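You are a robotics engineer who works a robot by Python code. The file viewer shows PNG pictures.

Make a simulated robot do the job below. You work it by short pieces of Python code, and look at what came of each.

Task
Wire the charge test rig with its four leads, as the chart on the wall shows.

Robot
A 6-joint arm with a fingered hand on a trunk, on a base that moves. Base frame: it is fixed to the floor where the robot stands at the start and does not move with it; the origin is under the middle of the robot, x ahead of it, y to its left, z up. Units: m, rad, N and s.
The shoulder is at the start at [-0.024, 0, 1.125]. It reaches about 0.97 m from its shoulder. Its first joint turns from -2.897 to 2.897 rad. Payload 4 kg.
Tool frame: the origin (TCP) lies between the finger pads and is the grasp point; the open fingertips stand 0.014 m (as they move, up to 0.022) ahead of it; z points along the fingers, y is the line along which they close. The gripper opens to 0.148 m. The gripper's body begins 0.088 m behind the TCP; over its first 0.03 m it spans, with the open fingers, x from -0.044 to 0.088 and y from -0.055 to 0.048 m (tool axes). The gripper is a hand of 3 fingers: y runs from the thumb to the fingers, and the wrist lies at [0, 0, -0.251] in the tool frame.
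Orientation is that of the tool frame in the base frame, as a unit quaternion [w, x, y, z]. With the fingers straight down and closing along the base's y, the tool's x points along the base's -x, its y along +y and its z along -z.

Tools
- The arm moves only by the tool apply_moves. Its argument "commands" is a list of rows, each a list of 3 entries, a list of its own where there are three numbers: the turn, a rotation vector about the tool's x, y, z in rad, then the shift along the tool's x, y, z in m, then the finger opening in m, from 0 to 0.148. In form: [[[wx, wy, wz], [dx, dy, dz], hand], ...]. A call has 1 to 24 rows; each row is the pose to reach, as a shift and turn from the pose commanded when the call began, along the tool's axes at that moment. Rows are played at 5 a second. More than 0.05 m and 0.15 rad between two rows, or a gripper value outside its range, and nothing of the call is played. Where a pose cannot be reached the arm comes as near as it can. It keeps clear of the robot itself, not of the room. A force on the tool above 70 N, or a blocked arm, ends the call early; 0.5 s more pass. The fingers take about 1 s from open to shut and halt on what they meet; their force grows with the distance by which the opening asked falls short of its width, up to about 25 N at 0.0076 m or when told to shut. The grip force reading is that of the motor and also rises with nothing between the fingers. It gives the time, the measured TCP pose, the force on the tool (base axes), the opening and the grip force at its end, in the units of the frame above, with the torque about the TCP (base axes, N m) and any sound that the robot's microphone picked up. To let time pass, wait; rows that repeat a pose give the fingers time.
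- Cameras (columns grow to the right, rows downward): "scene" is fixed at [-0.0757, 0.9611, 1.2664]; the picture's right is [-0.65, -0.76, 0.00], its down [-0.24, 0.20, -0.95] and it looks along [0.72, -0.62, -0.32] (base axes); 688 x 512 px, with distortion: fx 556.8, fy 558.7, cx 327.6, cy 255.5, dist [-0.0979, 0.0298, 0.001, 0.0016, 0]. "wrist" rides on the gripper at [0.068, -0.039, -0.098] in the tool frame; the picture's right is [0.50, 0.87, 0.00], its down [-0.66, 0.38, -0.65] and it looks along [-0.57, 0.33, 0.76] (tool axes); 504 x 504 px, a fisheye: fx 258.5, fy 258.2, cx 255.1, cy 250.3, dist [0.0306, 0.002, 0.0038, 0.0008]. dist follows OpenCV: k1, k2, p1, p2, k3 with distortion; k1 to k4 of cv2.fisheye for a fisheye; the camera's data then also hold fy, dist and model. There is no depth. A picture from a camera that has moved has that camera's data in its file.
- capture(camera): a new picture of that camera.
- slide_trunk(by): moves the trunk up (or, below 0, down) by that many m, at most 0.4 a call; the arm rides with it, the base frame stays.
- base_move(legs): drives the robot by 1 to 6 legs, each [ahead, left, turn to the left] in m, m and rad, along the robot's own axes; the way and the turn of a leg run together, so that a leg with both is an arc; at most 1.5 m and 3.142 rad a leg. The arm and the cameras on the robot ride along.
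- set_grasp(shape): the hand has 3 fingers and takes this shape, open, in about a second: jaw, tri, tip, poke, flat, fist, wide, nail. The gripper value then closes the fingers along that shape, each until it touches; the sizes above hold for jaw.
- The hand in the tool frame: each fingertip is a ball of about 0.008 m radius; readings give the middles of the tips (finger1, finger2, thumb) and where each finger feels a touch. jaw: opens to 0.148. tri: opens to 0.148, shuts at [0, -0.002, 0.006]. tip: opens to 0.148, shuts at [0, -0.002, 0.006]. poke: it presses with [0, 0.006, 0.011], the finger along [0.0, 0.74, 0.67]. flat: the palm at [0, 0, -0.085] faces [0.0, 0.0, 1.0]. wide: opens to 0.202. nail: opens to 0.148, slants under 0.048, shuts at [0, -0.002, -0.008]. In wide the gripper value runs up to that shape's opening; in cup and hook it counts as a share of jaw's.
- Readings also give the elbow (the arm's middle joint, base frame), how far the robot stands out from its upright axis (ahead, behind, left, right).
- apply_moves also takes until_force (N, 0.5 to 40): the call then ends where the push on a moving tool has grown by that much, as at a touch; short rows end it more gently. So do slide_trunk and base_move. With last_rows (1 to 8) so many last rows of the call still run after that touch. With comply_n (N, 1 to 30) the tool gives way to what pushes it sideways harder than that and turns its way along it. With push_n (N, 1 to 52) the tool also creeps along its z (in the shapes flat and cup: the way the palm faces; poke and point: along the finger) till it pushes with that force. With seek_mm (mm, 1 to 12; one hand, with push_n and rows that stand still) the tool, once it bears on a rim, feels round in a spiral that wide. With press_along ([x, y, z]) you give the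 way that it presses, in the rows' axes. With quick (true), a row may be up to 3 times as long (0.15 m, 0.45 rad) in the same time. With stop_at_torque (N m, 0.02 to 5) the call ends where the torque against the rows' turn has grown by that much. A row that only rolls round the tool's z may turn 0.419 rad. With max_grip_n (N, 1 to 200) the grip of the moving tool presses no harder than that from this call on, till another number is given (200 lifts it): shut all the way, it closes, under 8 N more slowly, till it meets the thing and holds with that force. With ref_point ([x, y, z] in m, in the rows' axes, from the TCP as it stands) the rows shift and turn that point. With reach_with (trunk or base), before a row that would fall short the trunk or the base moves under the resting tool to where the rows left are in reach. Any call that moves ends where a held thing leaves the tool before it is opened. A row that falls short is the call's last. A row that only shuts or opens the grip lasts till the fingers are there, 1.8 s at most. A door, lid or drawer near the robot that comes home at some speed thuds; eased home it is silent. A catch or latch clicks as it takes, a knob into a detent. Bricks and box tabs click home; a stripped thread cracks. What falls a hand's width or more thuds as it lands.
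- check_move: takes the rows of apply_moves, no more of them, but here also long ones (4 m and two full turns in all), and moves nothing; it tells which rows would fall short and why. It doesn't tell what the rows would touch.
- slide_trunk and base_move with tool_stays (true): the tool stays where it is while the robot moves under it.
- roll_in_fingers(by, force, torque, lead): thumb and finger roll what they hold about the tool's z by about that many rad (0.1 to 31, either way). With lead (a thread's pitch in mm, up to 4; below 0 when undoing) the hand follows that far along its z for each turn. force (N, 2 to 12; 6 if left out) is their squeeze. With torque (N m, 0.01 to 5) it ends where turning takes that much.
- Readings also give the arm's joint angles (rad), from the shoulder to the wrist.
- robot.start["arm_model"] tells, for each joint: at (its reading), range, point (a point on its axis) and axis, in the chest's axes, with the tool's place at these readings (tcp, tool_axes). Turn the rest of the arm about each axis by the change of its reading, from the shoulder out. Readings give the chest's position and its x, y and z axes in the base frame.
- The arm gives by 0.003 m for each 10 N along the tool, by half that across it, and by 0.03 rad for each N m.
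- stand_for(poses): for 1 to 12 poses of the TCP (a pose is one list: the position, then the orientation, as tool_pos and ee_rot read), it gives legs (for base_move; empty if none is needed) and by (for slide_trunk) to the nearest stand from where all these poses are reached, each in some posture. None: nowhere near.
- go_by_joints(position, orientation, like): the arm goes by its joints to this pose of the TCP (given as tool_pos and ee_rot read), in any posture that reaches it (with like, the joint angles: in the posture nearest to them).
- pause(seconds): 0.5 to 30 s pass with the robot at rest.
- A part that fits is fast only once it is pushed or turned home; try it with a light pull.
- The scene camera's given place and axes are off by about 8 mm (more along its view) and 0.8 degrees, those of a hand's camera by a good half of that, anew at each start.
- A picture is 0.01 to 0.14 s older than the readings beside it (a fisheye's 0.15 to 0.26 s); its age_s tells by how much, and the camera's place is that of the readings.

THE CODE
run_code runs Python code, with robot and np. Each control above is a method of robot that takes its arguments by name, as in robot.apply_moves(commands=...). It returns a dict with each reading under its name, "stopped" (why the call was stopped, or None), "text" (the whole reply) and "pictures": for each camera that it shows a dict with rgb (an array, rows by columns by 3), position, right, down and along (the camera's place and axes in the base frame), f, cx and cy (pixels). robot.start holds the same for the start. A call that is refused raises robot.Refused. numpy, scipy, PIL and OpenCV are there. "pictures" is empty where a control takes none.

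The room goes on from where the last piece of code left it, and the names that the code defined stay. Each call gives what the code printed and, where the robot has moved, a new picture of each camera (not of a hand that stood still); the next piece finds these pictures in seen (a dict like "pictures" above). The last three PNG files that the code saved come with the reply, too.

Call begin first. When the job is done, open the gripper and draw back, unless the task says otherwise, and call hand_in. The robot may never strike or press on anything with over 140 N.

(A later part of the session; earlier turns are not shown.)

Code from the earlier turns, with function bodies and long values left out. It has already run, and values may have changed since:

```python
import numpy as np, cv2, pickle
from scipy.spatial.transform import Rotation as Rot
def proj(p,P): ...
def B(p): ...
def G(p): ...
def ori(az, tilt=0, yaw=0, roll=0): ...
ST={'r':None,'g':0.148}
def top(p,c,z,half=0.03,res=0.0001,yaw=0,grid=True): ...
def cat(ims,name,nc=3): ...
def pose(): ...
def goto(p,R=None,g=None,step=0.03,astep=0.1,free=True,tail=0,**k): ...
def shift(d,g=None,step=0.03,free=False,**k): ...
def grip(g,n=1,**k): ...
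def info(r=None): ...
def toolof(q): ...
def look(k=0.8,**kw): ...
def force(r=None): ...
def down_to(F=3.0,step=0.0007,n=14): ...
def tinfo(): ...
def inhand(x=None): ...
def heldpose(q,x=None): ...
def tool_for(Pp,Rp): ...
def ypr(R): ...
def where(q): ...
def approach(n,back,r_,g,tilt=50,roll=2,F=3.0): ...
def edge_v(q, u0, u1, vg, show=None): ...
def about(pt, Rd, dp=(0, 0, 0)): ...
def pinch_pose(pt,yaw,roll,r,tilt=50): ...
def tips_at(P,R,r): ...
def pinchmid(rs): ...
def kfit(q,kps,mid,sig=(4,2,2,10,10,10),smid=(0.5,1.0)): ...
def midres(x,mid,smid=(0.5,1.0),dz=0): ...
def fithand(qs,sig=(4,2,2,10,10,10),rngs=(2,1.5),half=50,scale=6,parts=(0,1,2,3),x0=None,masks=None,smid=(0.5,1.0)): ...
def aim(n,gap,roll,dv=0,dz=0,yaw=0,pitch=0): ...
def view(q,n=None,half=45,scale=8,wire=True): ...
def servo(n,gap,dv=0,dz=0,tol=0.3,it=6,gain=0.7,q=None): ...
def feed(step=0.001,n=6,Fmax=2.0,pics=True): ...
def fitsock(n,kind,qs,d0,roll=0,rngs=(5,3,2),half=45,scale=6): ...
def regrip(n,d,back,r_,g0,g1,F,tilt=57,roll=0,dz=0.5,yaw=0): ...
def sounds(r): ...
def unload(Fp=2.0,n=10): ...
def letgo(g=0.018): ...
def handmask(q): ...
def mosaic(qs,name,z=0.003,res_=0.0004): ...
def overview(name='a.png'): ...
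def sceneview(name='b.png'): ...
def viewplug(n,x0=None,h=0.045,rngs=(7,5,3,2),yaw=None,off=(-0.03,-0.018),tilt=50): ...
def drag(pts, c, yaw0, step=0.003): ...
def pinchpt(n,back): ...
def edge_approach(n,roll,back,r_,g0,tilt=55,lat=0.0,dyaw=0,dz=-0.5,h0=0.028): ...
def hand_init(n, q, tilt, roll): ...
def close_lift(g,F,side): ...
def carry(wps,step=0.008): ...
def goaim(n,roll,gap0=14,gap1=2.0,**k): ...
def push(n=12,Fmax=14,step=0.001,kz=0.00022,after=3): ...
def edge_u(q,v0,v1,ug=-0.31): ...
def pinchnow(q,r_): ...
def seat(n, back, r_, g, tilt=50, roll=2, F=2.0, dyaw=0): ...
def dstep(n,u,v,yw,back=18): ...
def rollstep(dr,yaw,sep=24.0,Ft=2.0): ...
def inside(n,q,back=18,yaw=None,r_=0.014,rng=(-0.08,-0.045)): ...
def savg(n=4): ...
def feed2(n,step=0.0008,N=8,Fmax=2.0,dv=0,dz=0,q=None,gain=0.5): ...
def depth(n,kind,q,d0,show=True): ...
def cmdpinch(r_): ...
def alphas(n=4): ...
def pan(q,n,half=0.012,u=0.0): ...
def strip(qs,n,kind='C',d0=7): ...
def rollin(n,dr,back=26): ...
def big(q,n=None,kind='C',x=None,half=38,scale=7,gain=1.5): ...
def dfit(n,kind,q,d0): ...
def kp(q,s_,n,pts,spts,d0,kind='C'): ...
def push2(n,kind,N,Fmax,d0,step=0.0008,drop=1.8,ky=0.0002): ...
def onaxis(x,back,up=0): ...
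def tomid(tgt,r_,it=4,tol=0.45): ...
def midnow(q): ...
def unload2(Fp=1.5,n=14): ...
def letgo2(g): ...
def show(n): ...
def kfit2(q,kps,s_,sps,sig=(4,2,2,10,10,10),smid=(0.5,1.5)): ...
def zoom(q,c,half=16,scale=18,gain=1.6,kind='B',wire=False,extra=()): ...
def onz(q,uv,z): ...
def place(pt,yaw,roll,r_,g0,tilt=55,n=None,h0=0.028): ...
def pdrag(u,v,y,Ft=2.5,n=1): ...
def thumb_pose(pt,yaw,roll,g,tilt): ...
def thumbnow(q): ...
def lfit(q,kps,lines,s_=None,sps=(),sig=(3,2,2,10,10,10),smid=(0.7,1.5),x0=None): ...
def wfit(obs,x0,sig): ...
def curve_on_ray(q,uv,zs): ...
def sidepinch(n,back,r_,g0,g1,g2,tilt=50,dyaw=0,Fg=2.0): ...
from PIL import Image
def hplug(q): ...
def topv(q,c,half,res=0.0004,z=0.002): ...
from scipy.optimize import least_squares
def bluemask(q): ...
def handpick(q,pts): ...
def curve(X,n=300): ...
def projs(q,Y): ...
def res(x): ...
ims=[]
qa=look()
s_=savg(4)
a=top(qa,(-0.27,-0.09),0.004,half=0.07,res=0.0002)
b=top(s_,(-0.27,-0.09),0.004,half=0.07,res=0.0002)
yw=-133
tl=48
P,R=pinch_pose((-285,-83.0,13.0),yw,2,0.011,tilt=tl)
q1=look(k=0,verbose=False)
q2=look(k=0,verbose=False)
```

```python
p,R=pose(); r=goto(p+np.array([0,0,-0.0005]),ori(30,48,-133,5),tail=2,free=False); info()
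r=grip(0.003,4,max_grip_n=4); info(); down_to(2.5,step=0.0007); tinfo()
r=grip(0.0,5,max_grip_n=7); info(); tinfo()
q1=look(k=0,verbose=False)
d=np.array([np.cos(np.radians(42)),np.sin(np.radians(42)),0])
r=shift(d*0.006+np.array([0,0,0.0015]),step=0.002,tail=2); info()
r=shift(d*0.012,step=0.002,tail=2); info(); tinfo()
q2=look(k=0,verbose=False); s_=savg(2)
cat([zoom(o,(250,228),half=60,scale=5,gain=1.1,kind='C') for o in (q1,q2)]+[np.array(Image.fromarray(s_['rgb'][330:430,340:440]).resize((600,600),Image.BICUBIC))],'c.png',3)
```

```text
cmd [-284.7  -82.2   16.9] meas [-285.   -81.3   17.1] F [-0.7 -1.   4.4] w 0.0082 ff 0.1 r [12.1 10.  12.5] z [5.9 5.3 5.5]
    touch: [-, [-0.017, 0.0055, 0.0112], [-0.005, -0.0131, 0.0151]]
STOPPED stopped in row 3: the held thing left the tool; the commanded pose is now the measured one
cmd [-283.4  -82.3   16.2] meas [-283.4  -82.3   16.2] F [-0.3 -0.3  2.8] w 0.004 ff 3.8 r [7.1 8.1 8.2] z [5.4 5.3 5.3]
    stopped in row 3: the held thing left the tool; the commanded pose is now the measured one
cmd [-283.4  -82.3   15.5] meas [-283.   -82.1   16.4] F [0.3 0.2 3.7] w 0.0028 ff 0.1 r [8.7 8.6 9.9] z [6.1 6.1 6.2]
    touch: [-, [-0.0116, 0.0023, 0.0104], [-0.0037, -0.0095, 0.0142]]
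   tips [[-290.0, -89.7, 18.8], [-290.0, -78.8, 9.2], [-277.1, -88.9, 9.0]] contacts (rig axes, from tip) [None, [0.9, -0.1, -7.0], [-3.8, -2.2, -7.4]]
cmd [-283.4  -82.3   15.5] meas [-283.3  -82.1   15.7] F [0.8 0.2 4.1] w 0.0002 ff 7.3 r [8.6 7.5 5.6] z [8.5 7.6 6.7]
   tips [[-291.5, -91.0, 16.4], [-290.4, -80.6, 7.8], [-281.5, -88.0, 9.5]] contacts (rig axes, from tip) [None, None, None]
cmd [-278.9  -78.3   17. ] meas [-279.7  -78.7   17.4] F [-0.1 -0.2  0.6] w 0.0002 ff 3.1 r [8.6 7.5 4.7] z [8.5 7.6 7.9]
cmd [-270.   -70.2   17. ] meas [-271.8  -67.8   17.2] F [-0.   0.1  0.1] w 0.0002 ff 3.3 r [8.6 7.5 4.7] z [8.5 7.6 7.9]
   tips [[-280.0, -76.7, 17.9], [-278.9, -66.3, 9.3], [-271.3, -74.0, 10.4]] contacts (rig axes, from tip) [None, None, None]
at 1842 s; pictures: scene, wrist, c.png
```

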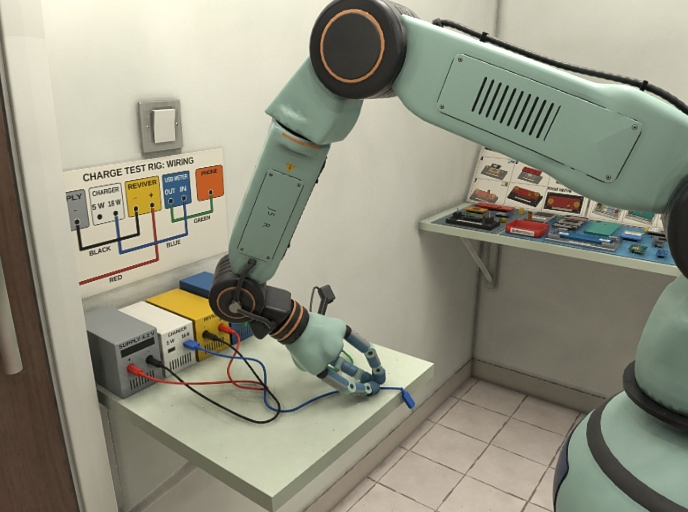

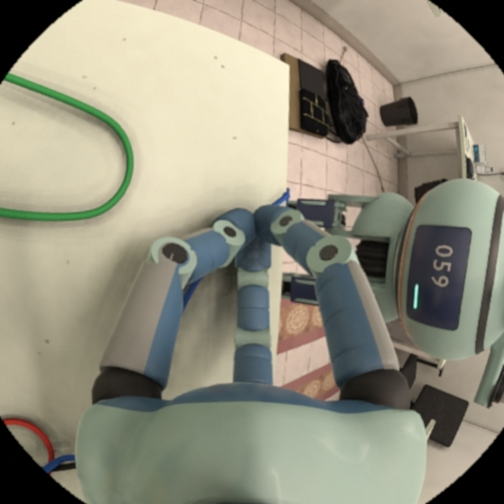

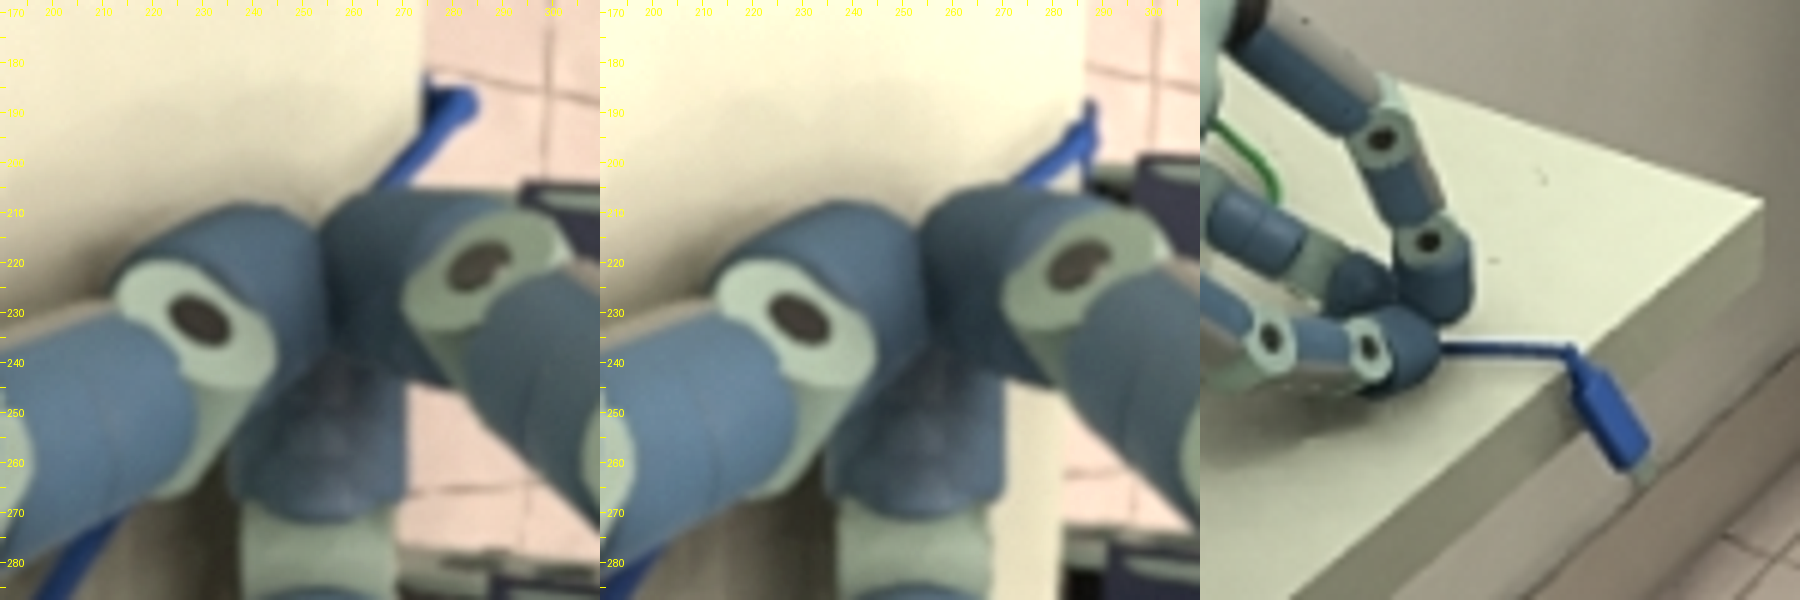

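```python
ims=[]
d=np.array([np.cos(np.radians(35)),np.sin(np.radians(35)),0])
for i in range(3):
    r=shift(d*0.010,step=0.002,tail=2); info()
    s_=savg(2); ims.append(np.array(Image.fromarray(s_['rgb'][330:430,330:430]).resize((600,600),Image.BICUBIC)))
    if np.linalg.norm(force())>3 or r['stopped']: break
cat(ims,'c.png',3)
```

```text
cmd [-261.8  -64.5   17. ] meas [-262.5  -64.4   16. ] F [-0.4 -0.7  2.2] w 0.0002 ff 6.6 r [8.6 7.5 4.7] z [8.5 7.6 7.9]
cmd [-253.6  -58.8   17. ] meas [-254.9  -59.3   17. ] F [-0.3 -0.3  0.5] w 0.0002 ff 3.3 r [9.1 7.5 5. ] z [9.9 7.6 7.1]
cmd [-245.4  -53.    17. ] meas [-244.1  -52.1   17.3] F [-0.4 -0.3  0.5] w 0.0002 ff 3.5 r [8.1 7.5 5.2] z [8.6 7.6 7.9]
at 1848 s; pictures: scene, wrist, c.png
```

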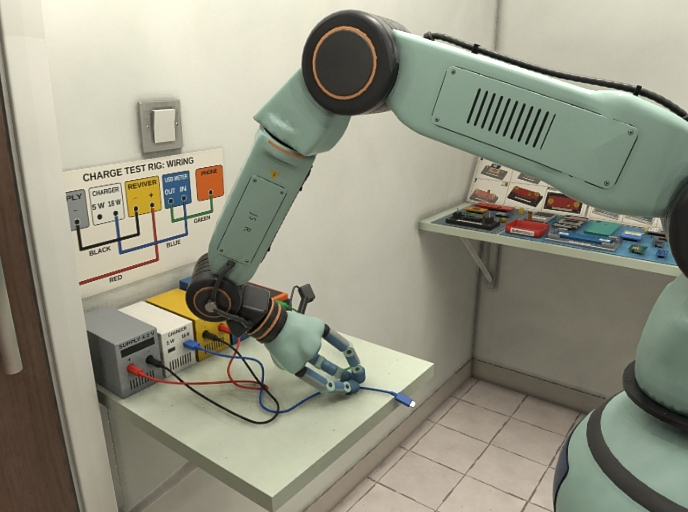

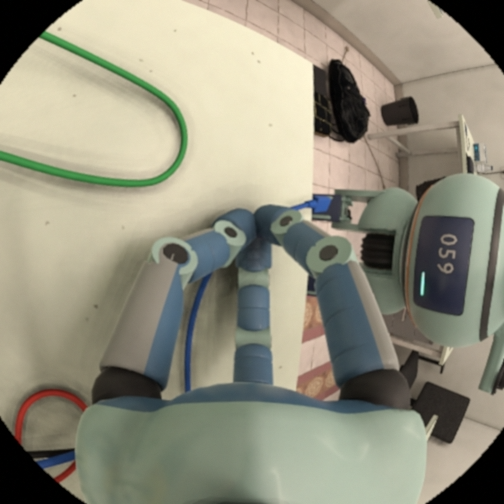

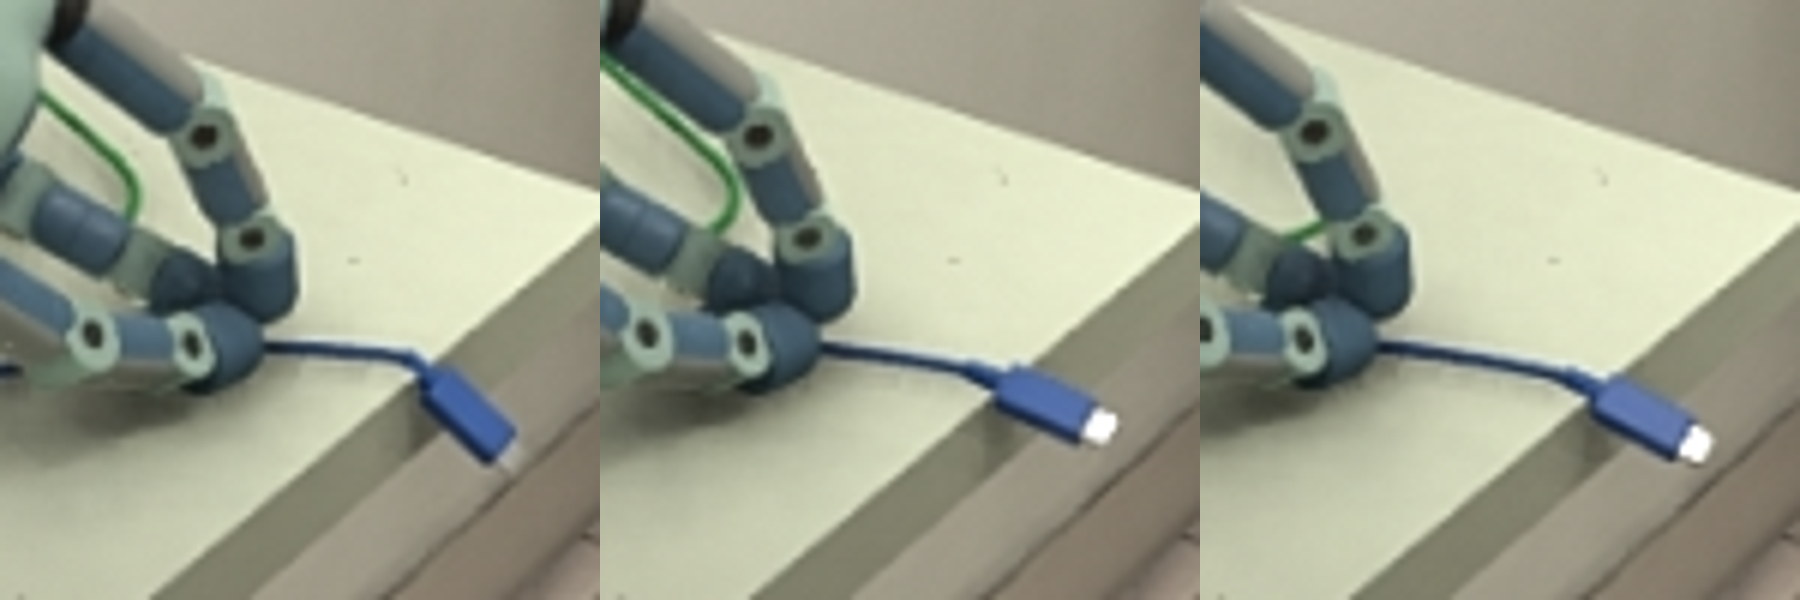

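```python
ims=[]
for dd in [d*0.001+np.array([0,0,0.007]), d*0.006+np.array([0,0,0.005]), d*0.008]:
    r=shift(dd,step=0.002,tail=2); info()
    s_=savg(2); ims.append(np.array(Image.fromarray(s_['rgb'][340:440,325:425]).resize((600,600),Image.BICUBIC)))
    if np.linalg.norm(force())>3 or r['stopped']: break
cat(ims,'c.png',3)
```

```text
cmd [-244.6  -52.5   24. ] meas [-245.3  -52.4   24.6] F [-0.2 -0.3  0.2] w 0.0002 ff 7.1 r [8.8 5.9 6.5] z [7.4 6.9 6.3]
cmd [-239.7  -49.    29. ] meas [-240.6  -47.9   29.4] F [0.3 0.2 0.1] w 0.0002 ff 6.9 r [7.4 5.9 6.5] z [7.  6.9 6.3]
cmd [-233.2  -44.4   29. ] meas [-234.2  -44.6   30.3] F [-0.1  0.5 -0. ] w 0.0002 ff 7.2 r [7.4 5.9 6.5] z [7.  6.9 6.3]
at 1853 s; pictures: scene, wrist, c.png
```

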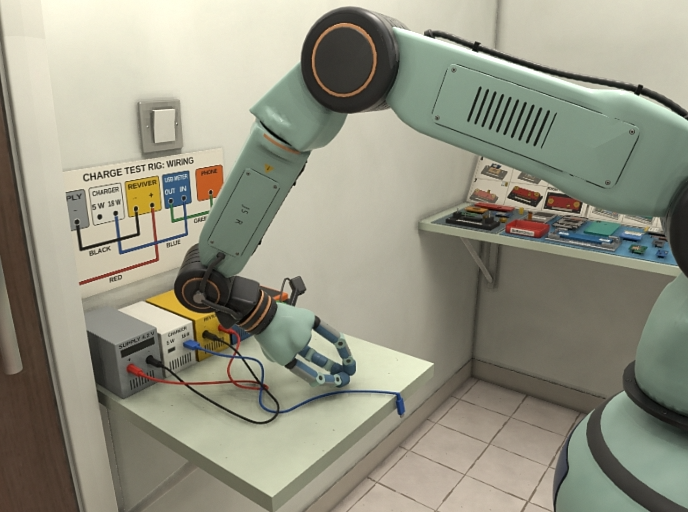

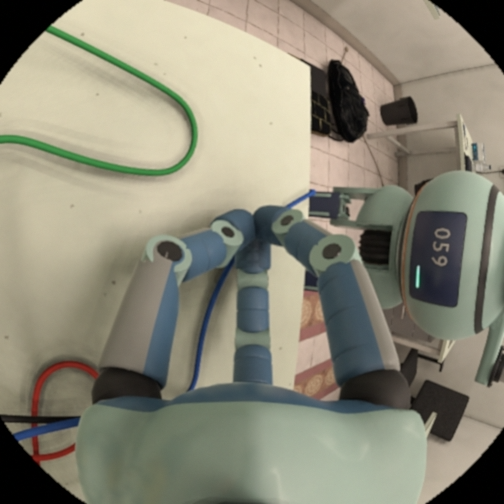

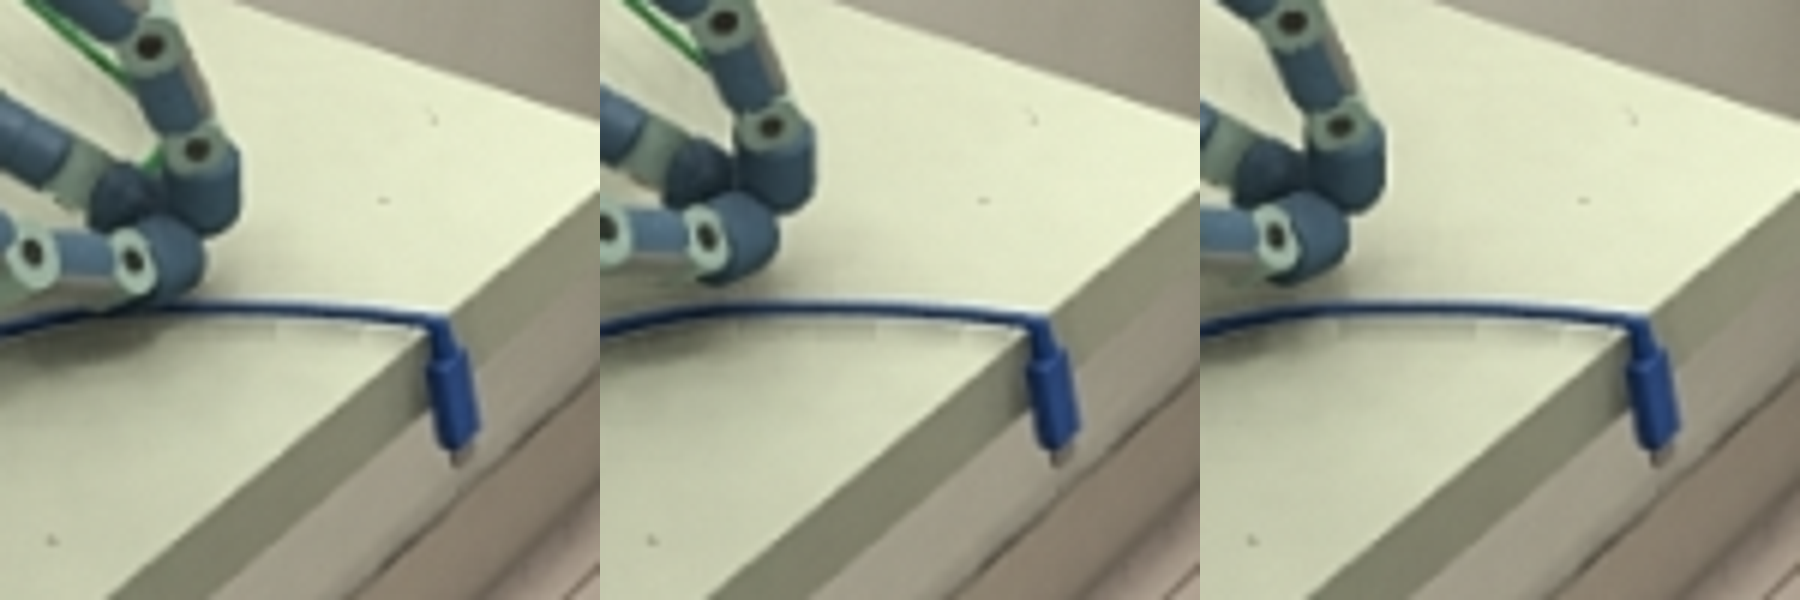

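```python
r=goto(B((-0.232,-0.05,0.06)),ori(30,48,-128,2),g=0.05,tail=2); qa=look()
r=goto(B((-0.262,-0.03,0.05)),ori(30,55,-95,-10),g=0.05,tail=2); qb=look(); s_=savg(5)
cat([top(o,(-0.25,-0.04),0.004,half=0.08,res=0.00025) for o in (qa,qb,s_)],'b.png',3); print([G(o['position']) for o in (qa,qb,s_)])
```

```text
loc 1087 0 marks, res 0.00 shift [0. 0. 0.] [0. 0. 0.] tcp [-234.1  -50.5   62.1] cmd [-232.3  -50.1   60.7]
loc 1088 0 marks, res 0.00 shift [0. 0. 0.] [0. 0. 0.] tcp [-261.3  -30.5   49.7] cmd [-261.6  -29.7   49.7]
[array([-0.148 , -0.0547,  0.1682]), array([-0.1669,  0.023 ,  0.1327]), array([-0.6768,  0.5473,  0.451 ])]
at 1858 s; pictures: scene, wrist, b.png
```

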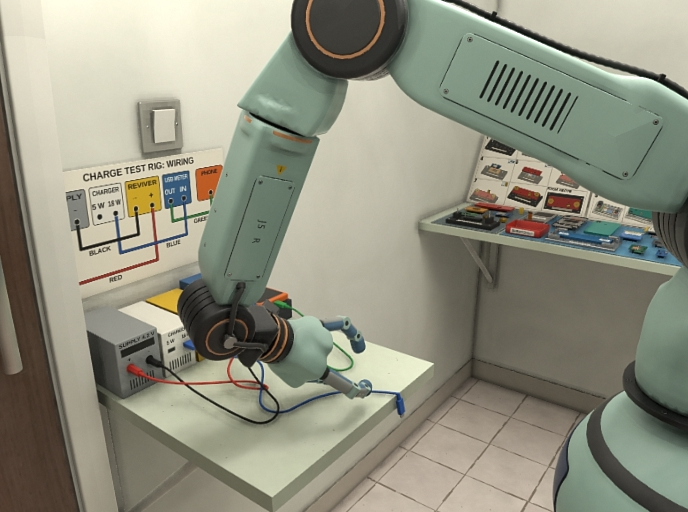

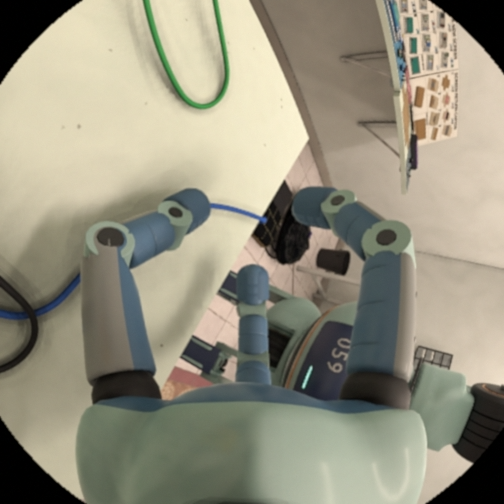

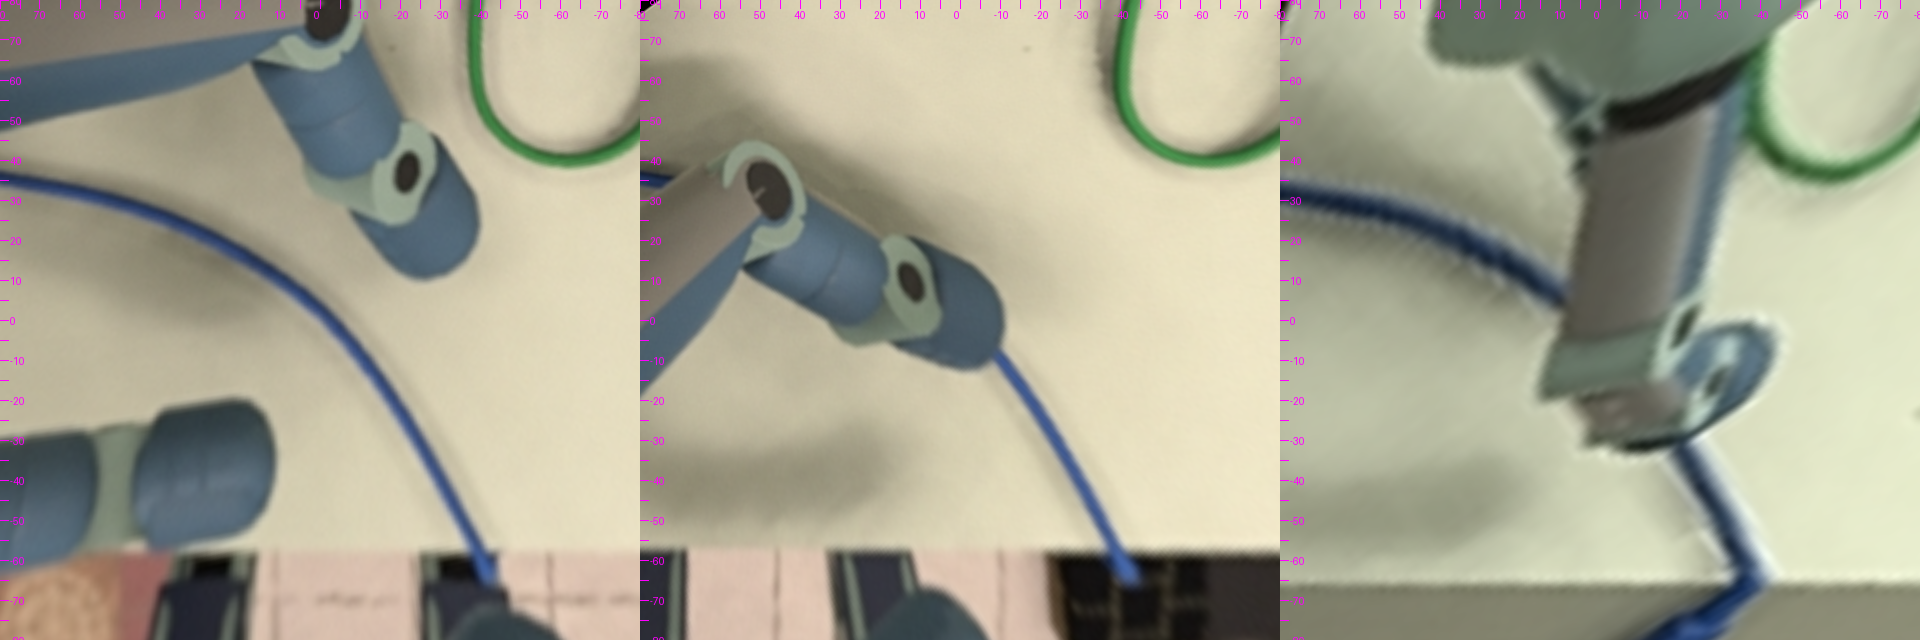

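```python
AM=robot.start['arm_model']
def fk(qj):
    P=np.array(AM['tcp'],float); Rm=np.array(AM['tool_axes'],float).T
    for j in range(6,-1,-1):
        ax=np.array(AM['axis'][j],float)
        if np.linalg.norm(ax)<0.5: continue
        Rj=Rot.from_rotvec(ax/np.linalg.norm(ax)*(qj[j]-AM['at'][j])).as_matrix(); pt=np.array(AM['point'][j])
        P=pt+Rj@(P-pt); Rm=Rj@Rm
    return P,Rm
rr=ST['r']; CP=np.array(rr['chest position']); CA=np.array(rr['chest axes']).T
print(CP,CA.round(3),rr['trunk travel left (down, up)'])
P,Rm=fk(rr['joint angles']); print(CP+CA@P, rr['tool_pos']); print((CA@Rm).round(2)); print(pose()[1].round(2))
def ik(Pb,Rb,q0):
    idx=[0,1,3,4,5,6]
    def f(x):
        qj=np.zeros(7); qj[idx]=x; P,Rm=fk(qj)
        return np.r_[(CP+CA@P-Pb)*5,Rot.from_matrix(Rb.T@CA@Rm).as_rotvec()]
    s=least_squares(f,np.array(q0)[idx]); qj=np.zeros(7); qj[idx]=s.x; return qj,np.abs(s.fun).max()
def path(wps,q0,n=8,every=True):
    qj=np.array(q0,float); pa=None
    for w in wps:
        w=np.array(w,float)
        for t in (np.linspace(0,1,n+1)[1:] if pa is not None else [1]):
            x=w if pa is None else pa+(w-pa)*t
            qj,e=ik(B(x[:3]/1000),ori(30,*x[3:]),qj)
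        print(w,qj.round(2),'err %.3f'%e); pa=w
    return qj
q0=rr['joint angles']
print('normal'); qn=path([(-262,-30,50,55,-95,-10),(-200,-80,80,55,-55,2),(-100,-80,80,55,-15,5),(-35,-88,53,56,0,14)],q0)
print('pitch'); path([(-262,-30,50,55,-95,-10),(-330,-100,30,45,-150,2),(-340,-100,0,20,-150,2),(-340,-100,0,0,-150,2),(-340,-100,-10,-15,-150,2),(-340,-100,-10,-35,-150,2)],q0)
print('roll'); path([(-35,-88,53,56,0,14),(-200,-100,80,40,-20,2),(-300,-100,60,20,-40,2),(-330,-100,40,10,-80,2),(-340,-100,20,-10,-120,2),(-340,-100,-10,-35,-150,2)],qn)
```

```text
[0.018  0.3927 1.1621] [[ 0.978 -0.19   0.086]
 [ 0.189  0.982  0.016]
 [-0.088  0.     0.996]] [-0.306, 0.011]
[0.4619 0.4738 0.8684] [0.4598, 0.4732, 0.8691]
[[ 0.67 -0.75 -0.  ]
 [-0.43 -0.38 -0.82]
 [ 0.61  0.55 -0.57]]
[[ 0.67 -0.75 -0.01]
 [-0.42 -0.37 -0.82]
 [ 0.61  0.55 -0.57]]
normal
[-262.  -30.   50.   55.  -95.  -10.] [-0.4   0.95  0.    1.75  2.3  -1.22  0.53] err 0.000
[-200.  -80.   80.   55.  -55.    2.] [-0.29  0.75  0.    2.22  1.28 -0.95  0.97] err 0.000
[-100.  -80.   80.   55.  -15.    5.] [ 0.04  0.75  0.    2.2   0.16 -0.85  1.14] err 0.000
[-35. -88.  53.  56.   0.  14.] [ 0.21  0.89  0.    1.93 -0.48 -0.79  1.49] err 0.000
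pitch
[-262.  -30.   50.   55.  -95.  -10.] [-0.4   0.95  0.    1.75  2.3  -1.22  0.53] err 0.000
[-330. -100.   30.   45. -150.    2.] [-0.04  0.9   0.    1.76  2.73 -1.14  0.89] err 0.000
[-340. -100.    0.   20. -150.    2.] [ 0.06  0.74  0.    2.1   2.7  -0.53  0.87] err 0.000
[-340. -100.    0.    0. -150.    2.] [ 0.2   0.65  0.    2.33  2.98 -0.05  0.48] err 0.000
[-340. -100.  -10.  -15. -150.    2.] [ 0.34  0.69  0.    2.45  5.64 -0.35 -2.33] err 0.000
[-340. -100.  -10.  -35. -150.    2.] [ 0.57  0.84  0.    2.52  5.46 -0.82 -2.47] err 0.000
roll
[-35. -88.  53.  56.   0.  14.] [ 0.21  0.89  0.    1.93 -0.48 -0.79  1.49] err 0.000
[-200. -100.   80.   40.  -20.    2.] [ 0.09  0.57  0.    2.39  0.23 -0.61  1.08] err 0.000
[-300. -100.   60.   20.  -40.    2.] [ 0.09  0.48  0.    2.46  0.69 -0.25  0.96] err 0.000
[-330. -100.   40.   10.  -80.    2.] [ 0.11  0.53  0.    2.38  1.98 -0.16  0.34] err 0.000
[-340. -100.   20.  -10. -120.    2.] [ 0.34  0.59  0.    2.38  4.62 -0.2  -1.82] err 0.000
[-340. -100.  -10.  -35. -150.    2.] [ 0.57  0.84  0.    2.52  5.46 -0.82 -2.47] err 0.000
at 1858 s; pictures: none, as the robot has not moved
```

```python
yw=-144; tl=48
P,R=pinch_pose((-265,-54.0,13.0),yw,5,0.011,tilt=tl)
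r=goto(P+np.array([0,0,0.03]),R,g=0.018,step=0.01,tail=1); info()
r=goto(P,R,step=0.004,tail=2,free=False); info()
down_to(1.2,step=0.0008); tinfo()
q1=look(k=0,verbose=False)
r=grip(0.008,4,max_grip_n=3); info(); down_to(2.0,step=0.0007); tinfo()
r=grip(0.003,4,max_grip_n=4); info(); down_to(2.0,step=0.0007)
r=grip(0.0,5,max_grip_n=7); info(); tinfo()
q2=look(k=0,verbose=False)
cat([zoom(o,(250,228),half=60,scale=6,gain=1.1,kind='C') for o in (q1,q2)],'c.png',2)
```

```text
cmd [-264.8  -52.5   50.6] meas [-265.   -51.3   49.6] F [ 0.7 -0.5  1.3] w 0.0185 ff 0.0 r [17.1 17.2 16.5] z [5.5 5.8 6.4]
cmd [-264.8  -53.    21.1] meas [-265.6  -52.1   19.4] F [-0.   0.6  1.1] w 0.019 ff 0.0 r [17.1 17.2 16.5] z [5.5 5.8 6.4]
    touch: [-, [-0.0209, 0.0084, 0.0116], -]
cmd [-264.8  -53.    20.3] meas [-265.6  -51.7   19.1] F [-0.1  0.7  2.9] w 0.019 ff 0.0 r [17.1 16.6 16.5] z [5.5 5.2 6.4]
    touch: [-, [-0.0204, 0.0073, 0.0109], -]
   tips [[-278.9, -60.0, 28.0], [-272.2, -39.8, 8.3], [-256.0, -63.3, 9.7]] contacts (rig axes, from tip) [None, [-1.2, 0.9, -8.2], None]
cmd [-264.8  -53.    20.3] meas [-264.4  -52.2   19.1] F [0.  0.1 0.8] w 0.0076 ff 0.1 r [11.1 11.3 11.7] z [6.4 5.2 5.5]
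cmd [-264.8  -53.    18.2] meas [-264.4  -52.3   16.4] F [0.2 0.3 2.1] w 0.0074 ff 0.4 r [11.1 11.5 11.7] z [6.4 6.  5.5]
    touch: [-, [-0.017, 0.0047, 0.0104], [-0.005, -0.0133, 0.0147]]
   tips [[-274.3, -59.5, 20.4], [-270.5, -45.1, 7.5], [-258.3, -61.3, 9.4]] contacts (rig axes, from tip) [None, [0.0, 2.2, -8.2], [-2.8, -1.6, -10.2]]
STOPPED stopped in row 3: the held thing left the tool; the commanded pose is now the measured one
cmd [-263.8  -54.1   16.6] meas [-263.8  -54.1   16.6] F [0.1 0.  1.7] w 0.0067 ff 3.6 r [8.5 7.5 8.3] z [4.5 4.1 5. ]
    stopped in row 3: the held thing left the tool; the commanded pose is now the measured one
cmd [-263.8  -54.1   15.2] meas [-263.2  -53.6   16.7] F [ 0.1 -1.   6.1] w 0.0022 ff 0.0 r [8.5 9.  8.6] z [5.7 6.8 6.1]
    touch: [-, [-0.0141, 0.0037, 0.0113], [-0.0055, -0.0089, 0.0145]]
cmd [-263.8  -54.1   15.2] meas [-264.6  -51.8   14.1] F [ 0.5 -0.4  5. ] w 0.0002 ff 6.7 r [8.4 6.4 6.5] z [7.5 7.5 6. ]
   tips [[-273.6, -58.5, 15.3], [-271.1, -49.9, 7.0], [-263.0, -58.7, 8.7]] contacts (rig axes, from tip) [None, None, None]
at 1873 s; pictures: scene, wrist, c.png
```

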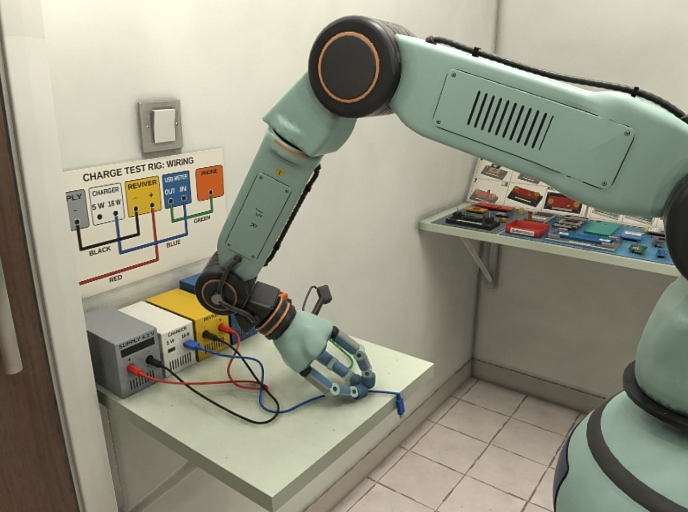

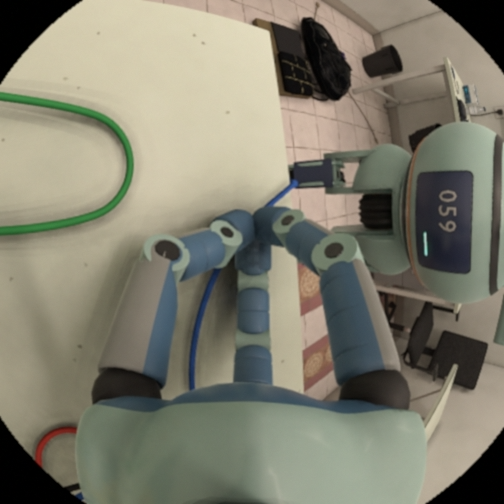

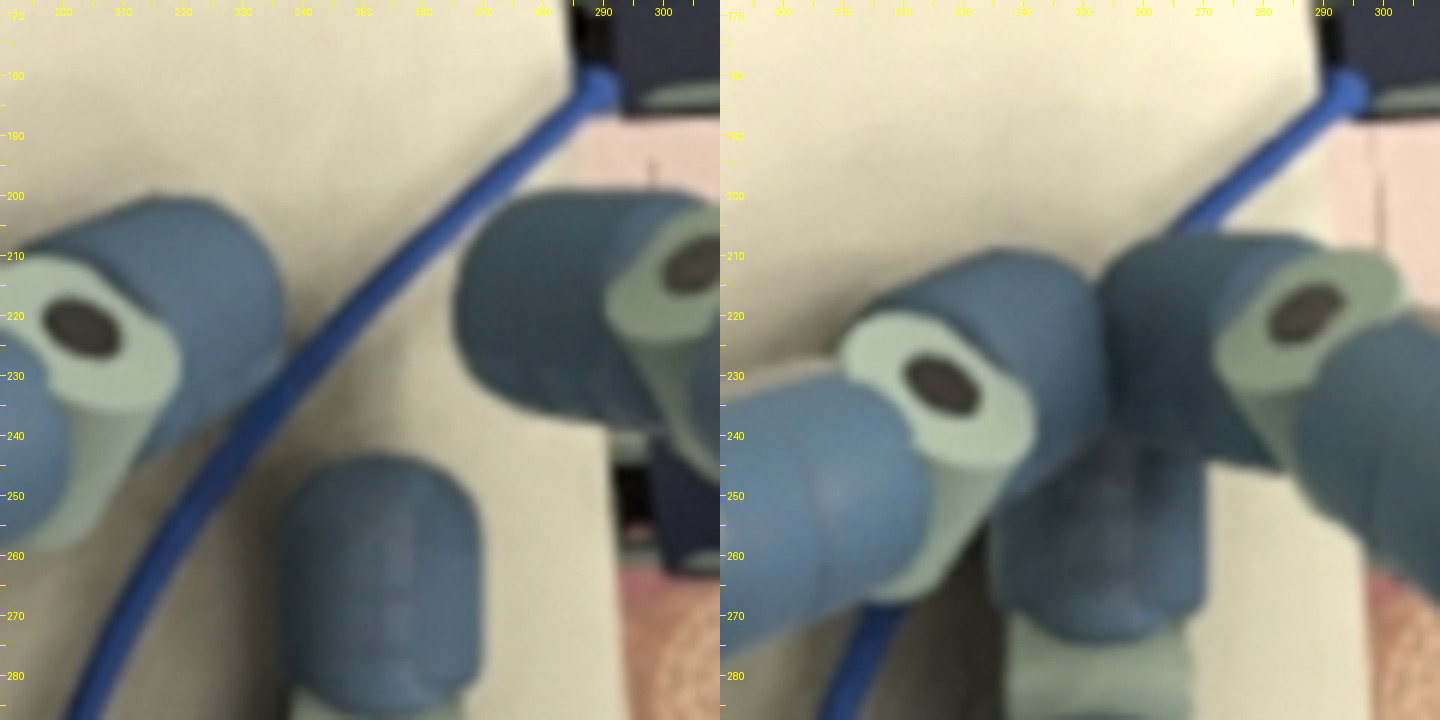

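```python
ims=[]
d=np.array([np.cos(np.radians(-158)),np.sin(np.radians(-158)),0])
r=shift((0,0,0.001),tail=2); info()
for i in range(3):
    dz=np.clip((force()[2]-1.3)*0.00025,-0.0005,0.0006)
    r=shift(d*0.010+np.array([0,0,dz]),step=0.002,tail=2); info()
    s_=savg(2); ims.append(np.array(Image.fromarray(s_['rgb'][350:450,345:445]).resize((600,600),Image.BICUBIC)))
    if np.linalg.norm(force())>6 or r['stopped']: break
cat(ims,'c.png',3); tinfo()
```

```text
cmd [-263.8  -54.1   16.2] meas [-264.4  -54.1   16.9] F [-0.   0.1 -0.4] w 0.0002 ff 6.4 r [8.4 6.4 6.5] z [7.5 7.5 6. ]
cmd [-273.1  -57.9   15.8] meas [-272.8  -57.    16.3] F [ 0.1  0.2 -0. ] w 0.0002 ff 3.4 r [8.4 6.5 6.1] z [7.5 5.9 6.6]
cmd [-282.4  -61.6   15.4] meas [-282.8  -60.2   16. ] F [0.9 0.2 2.8] w 0.0002 ff 7.4 r [8.4 6.1 6.4] z [7.5 6.  5.8]
cmd [-291.7  -65.4   15.8] meas [-292.6  -62.5   16.3] F [0.6 0.4 1.1] w 0.0002 ff 3.2 r [8.4 7.7 6.3] z [7.5 5.8 7.8]
   tips [[-301.6, -69.2, 17.5], [-297.4, -58.7, 8.9], [-292.0, -69.5, 9.1]] contacts (rig axes, from tip) [None, None, None]
at 1880 s; pictures: scene, wrist, c.png
```

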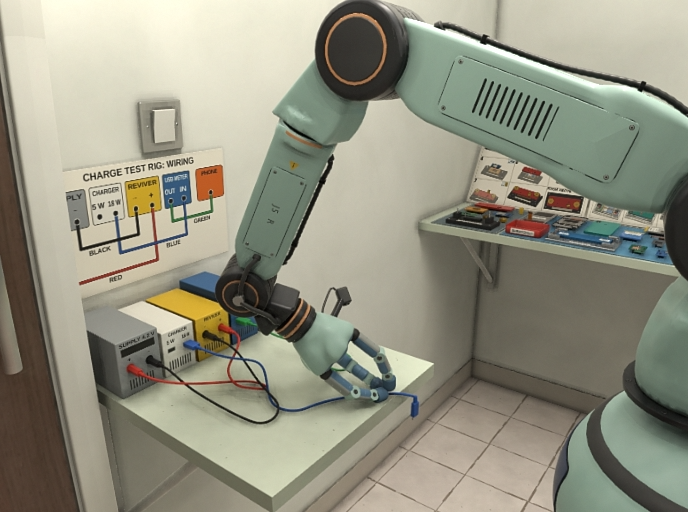

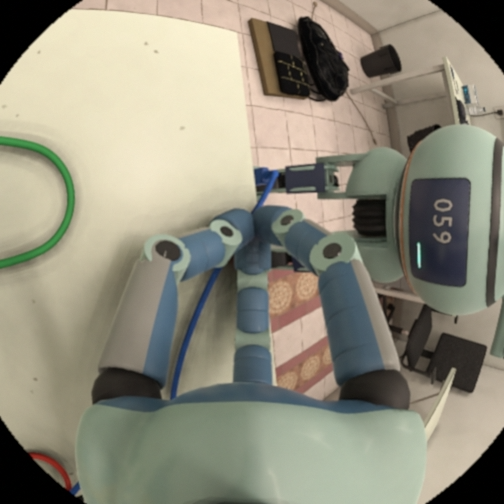

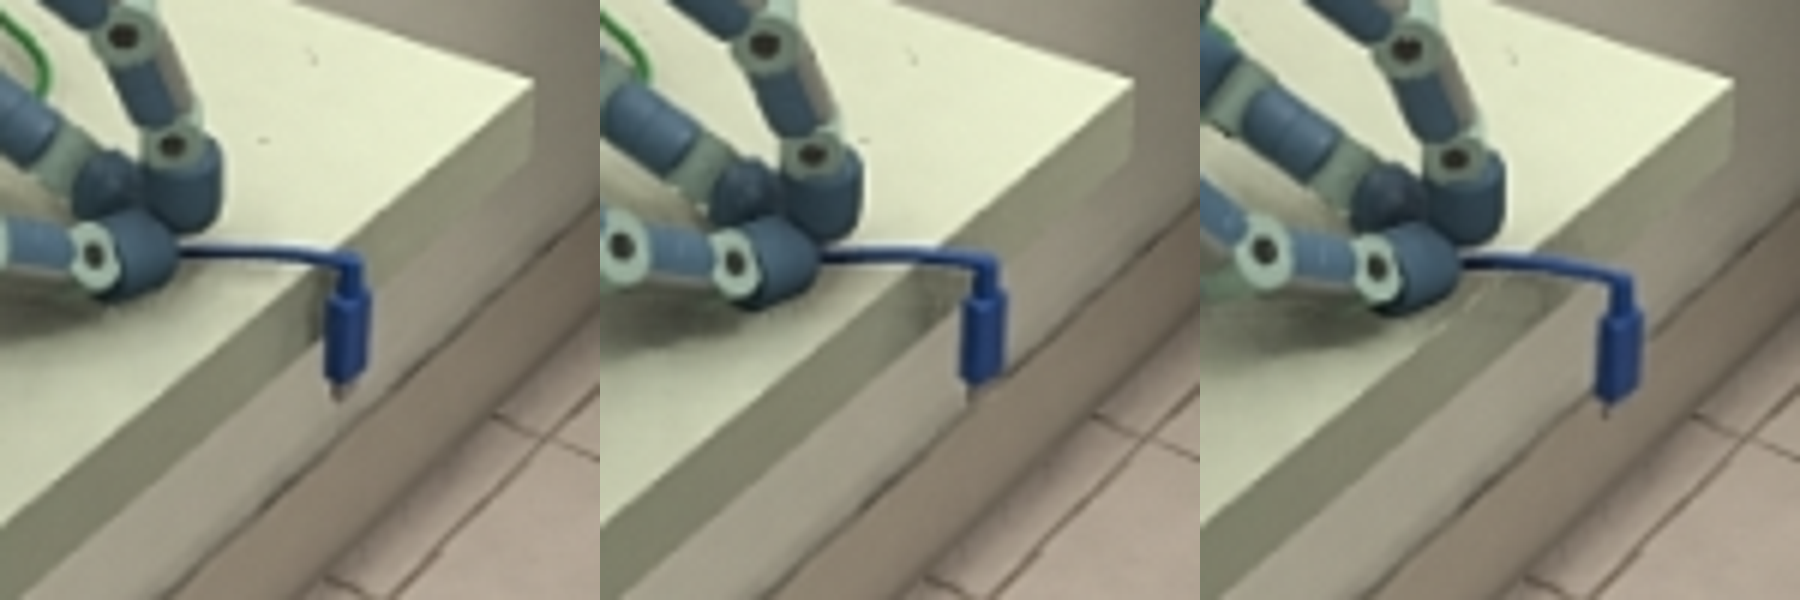

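```python
ims=[]
r=shift(d*0.007,step=0.002,tail=2); info()
r=shift((0,0,0.002),g=0.014,step=0.001,tail=4); info()
r=shift((0,0,0.03),g=0.03,step=0.005,tail=2); info()
r=robot.pause(seconds=2.0)
qa=look(k=0); s_=savg(5)
cat([zoom(qa,(265,215),half=60,scale=6,gain=1.1,kind='C'),np.array(Image.fromarray(s_['rgb'][350:440,355:445]).resize((720,720),Image.BICUBIC))],'c.png',2)
```

```text
cmd [-298.1  -68.    15.8] meas [-298.9  -66.4   15.6] F [0.9 0.2 2.2] w 0.0002 ff 6.4 r [8.4 7.  5.9] z [7.5 6.  6.1]
cmd [-298.1  -68.    17.8] meas [-299.4  -65.3   19.4] F [ 0.4 -0.2  3.8] w 0.0125 ff 0.0 r [14.6 15.3 15. ] z [6.7 5.8 5.7]
    touch: [-, [-0.0199, 0.0071, 0.0112], -]
cmd [-298.1  -68.    47.8] meas [-298.1  -64.7   48.5] F [-0.   0.1  0.4] w 0.0306 ff 0.0 r [22.9 23.8 22.9] z [5.3 6.1 5.2]
loc 1102 0 marks, res 0.00 shift [0. 0. 0.] [0. 0. 0.] tcp [-298.5  -66.    48. ] cmd [-298.1  -68.    47.8]
at 1888 s; pictures: scene, wrist, c.png
```

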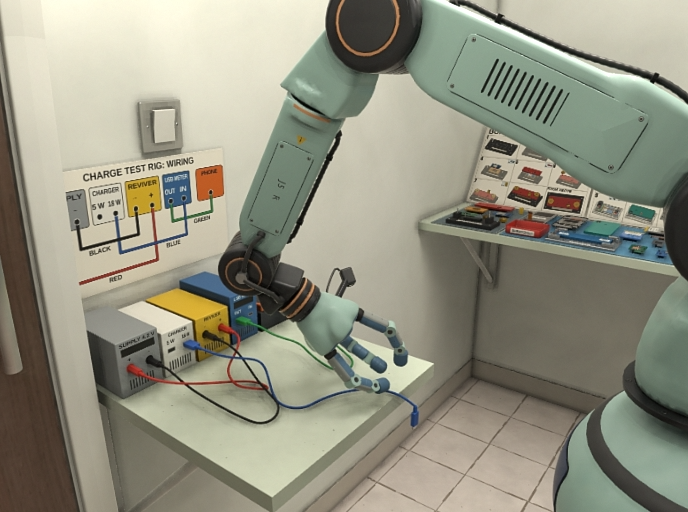

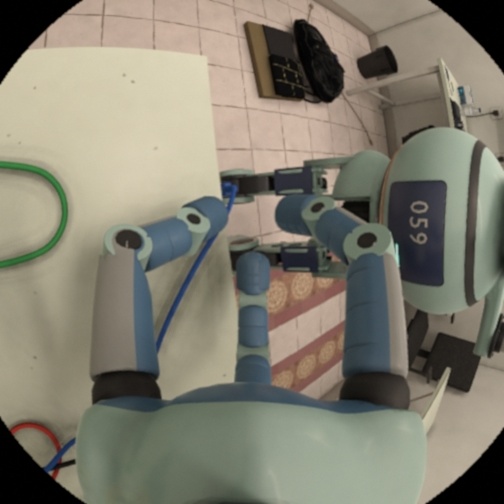

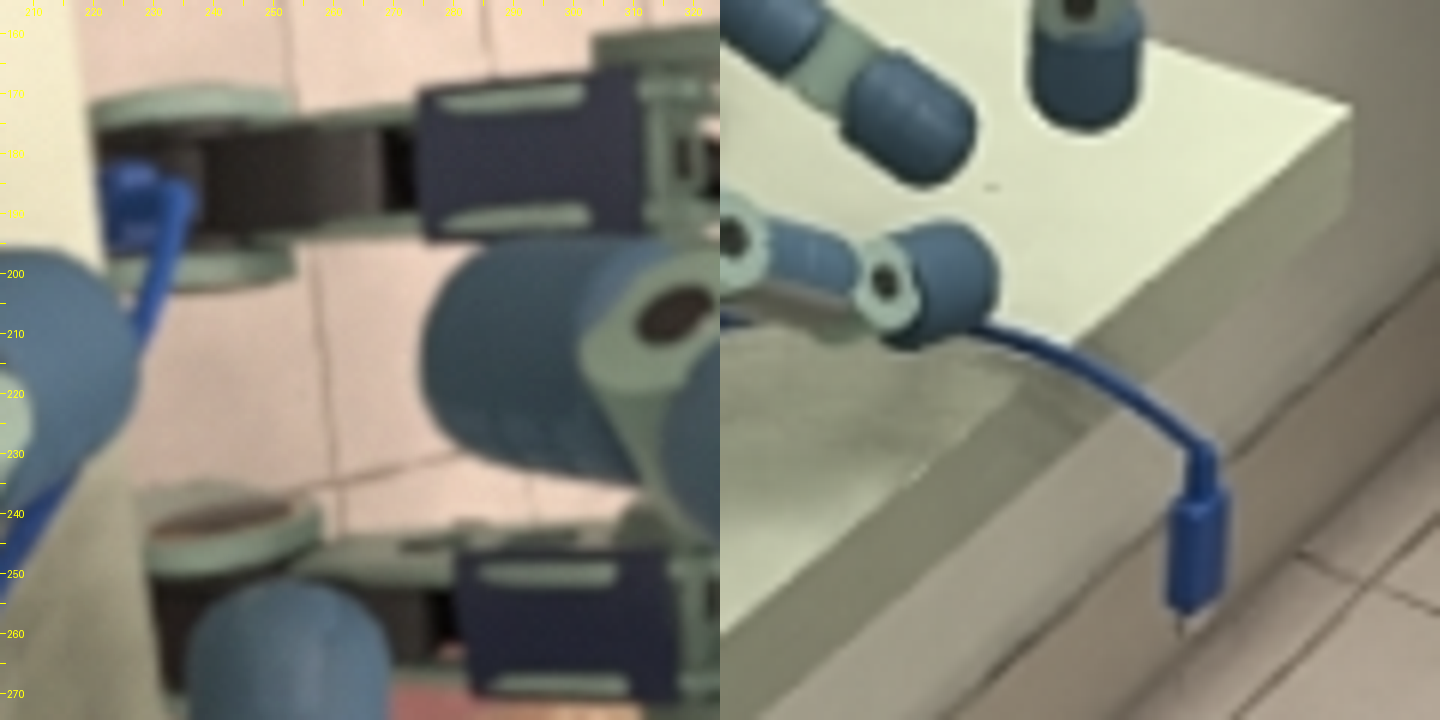

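```python
def tri(obs,x0):
    f=lambda X: np.concatenate([proj(c,B(X/1000))-np.array(uv) for c,uv in obs])
    s=least_squares(f,np.array(x0,float)); return s.x.round(1),s.fun.round(1)
hs=(355+(1200-720)/8-0.5,350+452/8-0.5)
print(tri([(qa,(234,188)),(s_,hs)],(-330,-100,-10)))
rr=ST['r']; CP=np.array(rr['chest position']); CA=np.array(rr['chest axes']).T; print(CP,rr['joint angles'])
for yw in (-150,-165,-180):
  for tl in (-25,-35):
    P,R=pinch_pose((-331,-100,-28),yw,0,0.015,tilt=tl)
    qj,e=ik(P,R,[0.5,0.8,0,2.5,2.4,0.8,0.7]); print(yw,tl,qj.round(2),e.round(3))
show('chk')
```

```text
(array([-334.8,  -97.2,  -20.4]), array([-0. ,  0. ,  0.1, -0. ]))
[0.018  0.3929 1.1621] [-0.148, 0.927, 0.0, 1.653, 2.7, -1.264, 0.911]
-150 -25 [0.48 0.8  0.   2.45 2.35 0.59 0.79] 0.0
-150 -35 [0.59 0.9  0.   2.46 2.27 0.81 0.71] 0.0
-165 -25 [0.41 0.81 0.   2.51 2.65 0.68 0.83] 0.0
-165 -35 [0.5  0.92 0.   2.55 2.58 0.96 0.74] 0.0
-180 -25 [0.31 0.82 0.   2.55 2.91 0.75 0.94] 0.0
-180 -35 [0.36 0.94 0.   2.6  2.88 1.09 0.88] 0.0
chk (p, R) rows_to + NULL p, R ST 'g' [] 8 ('n',) call4 =>rows; robot .check_move + NULL|self rows ('commands',) call1 'text' [] return_value
at 1888 s; pictures: none, as the robot has not moved
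```

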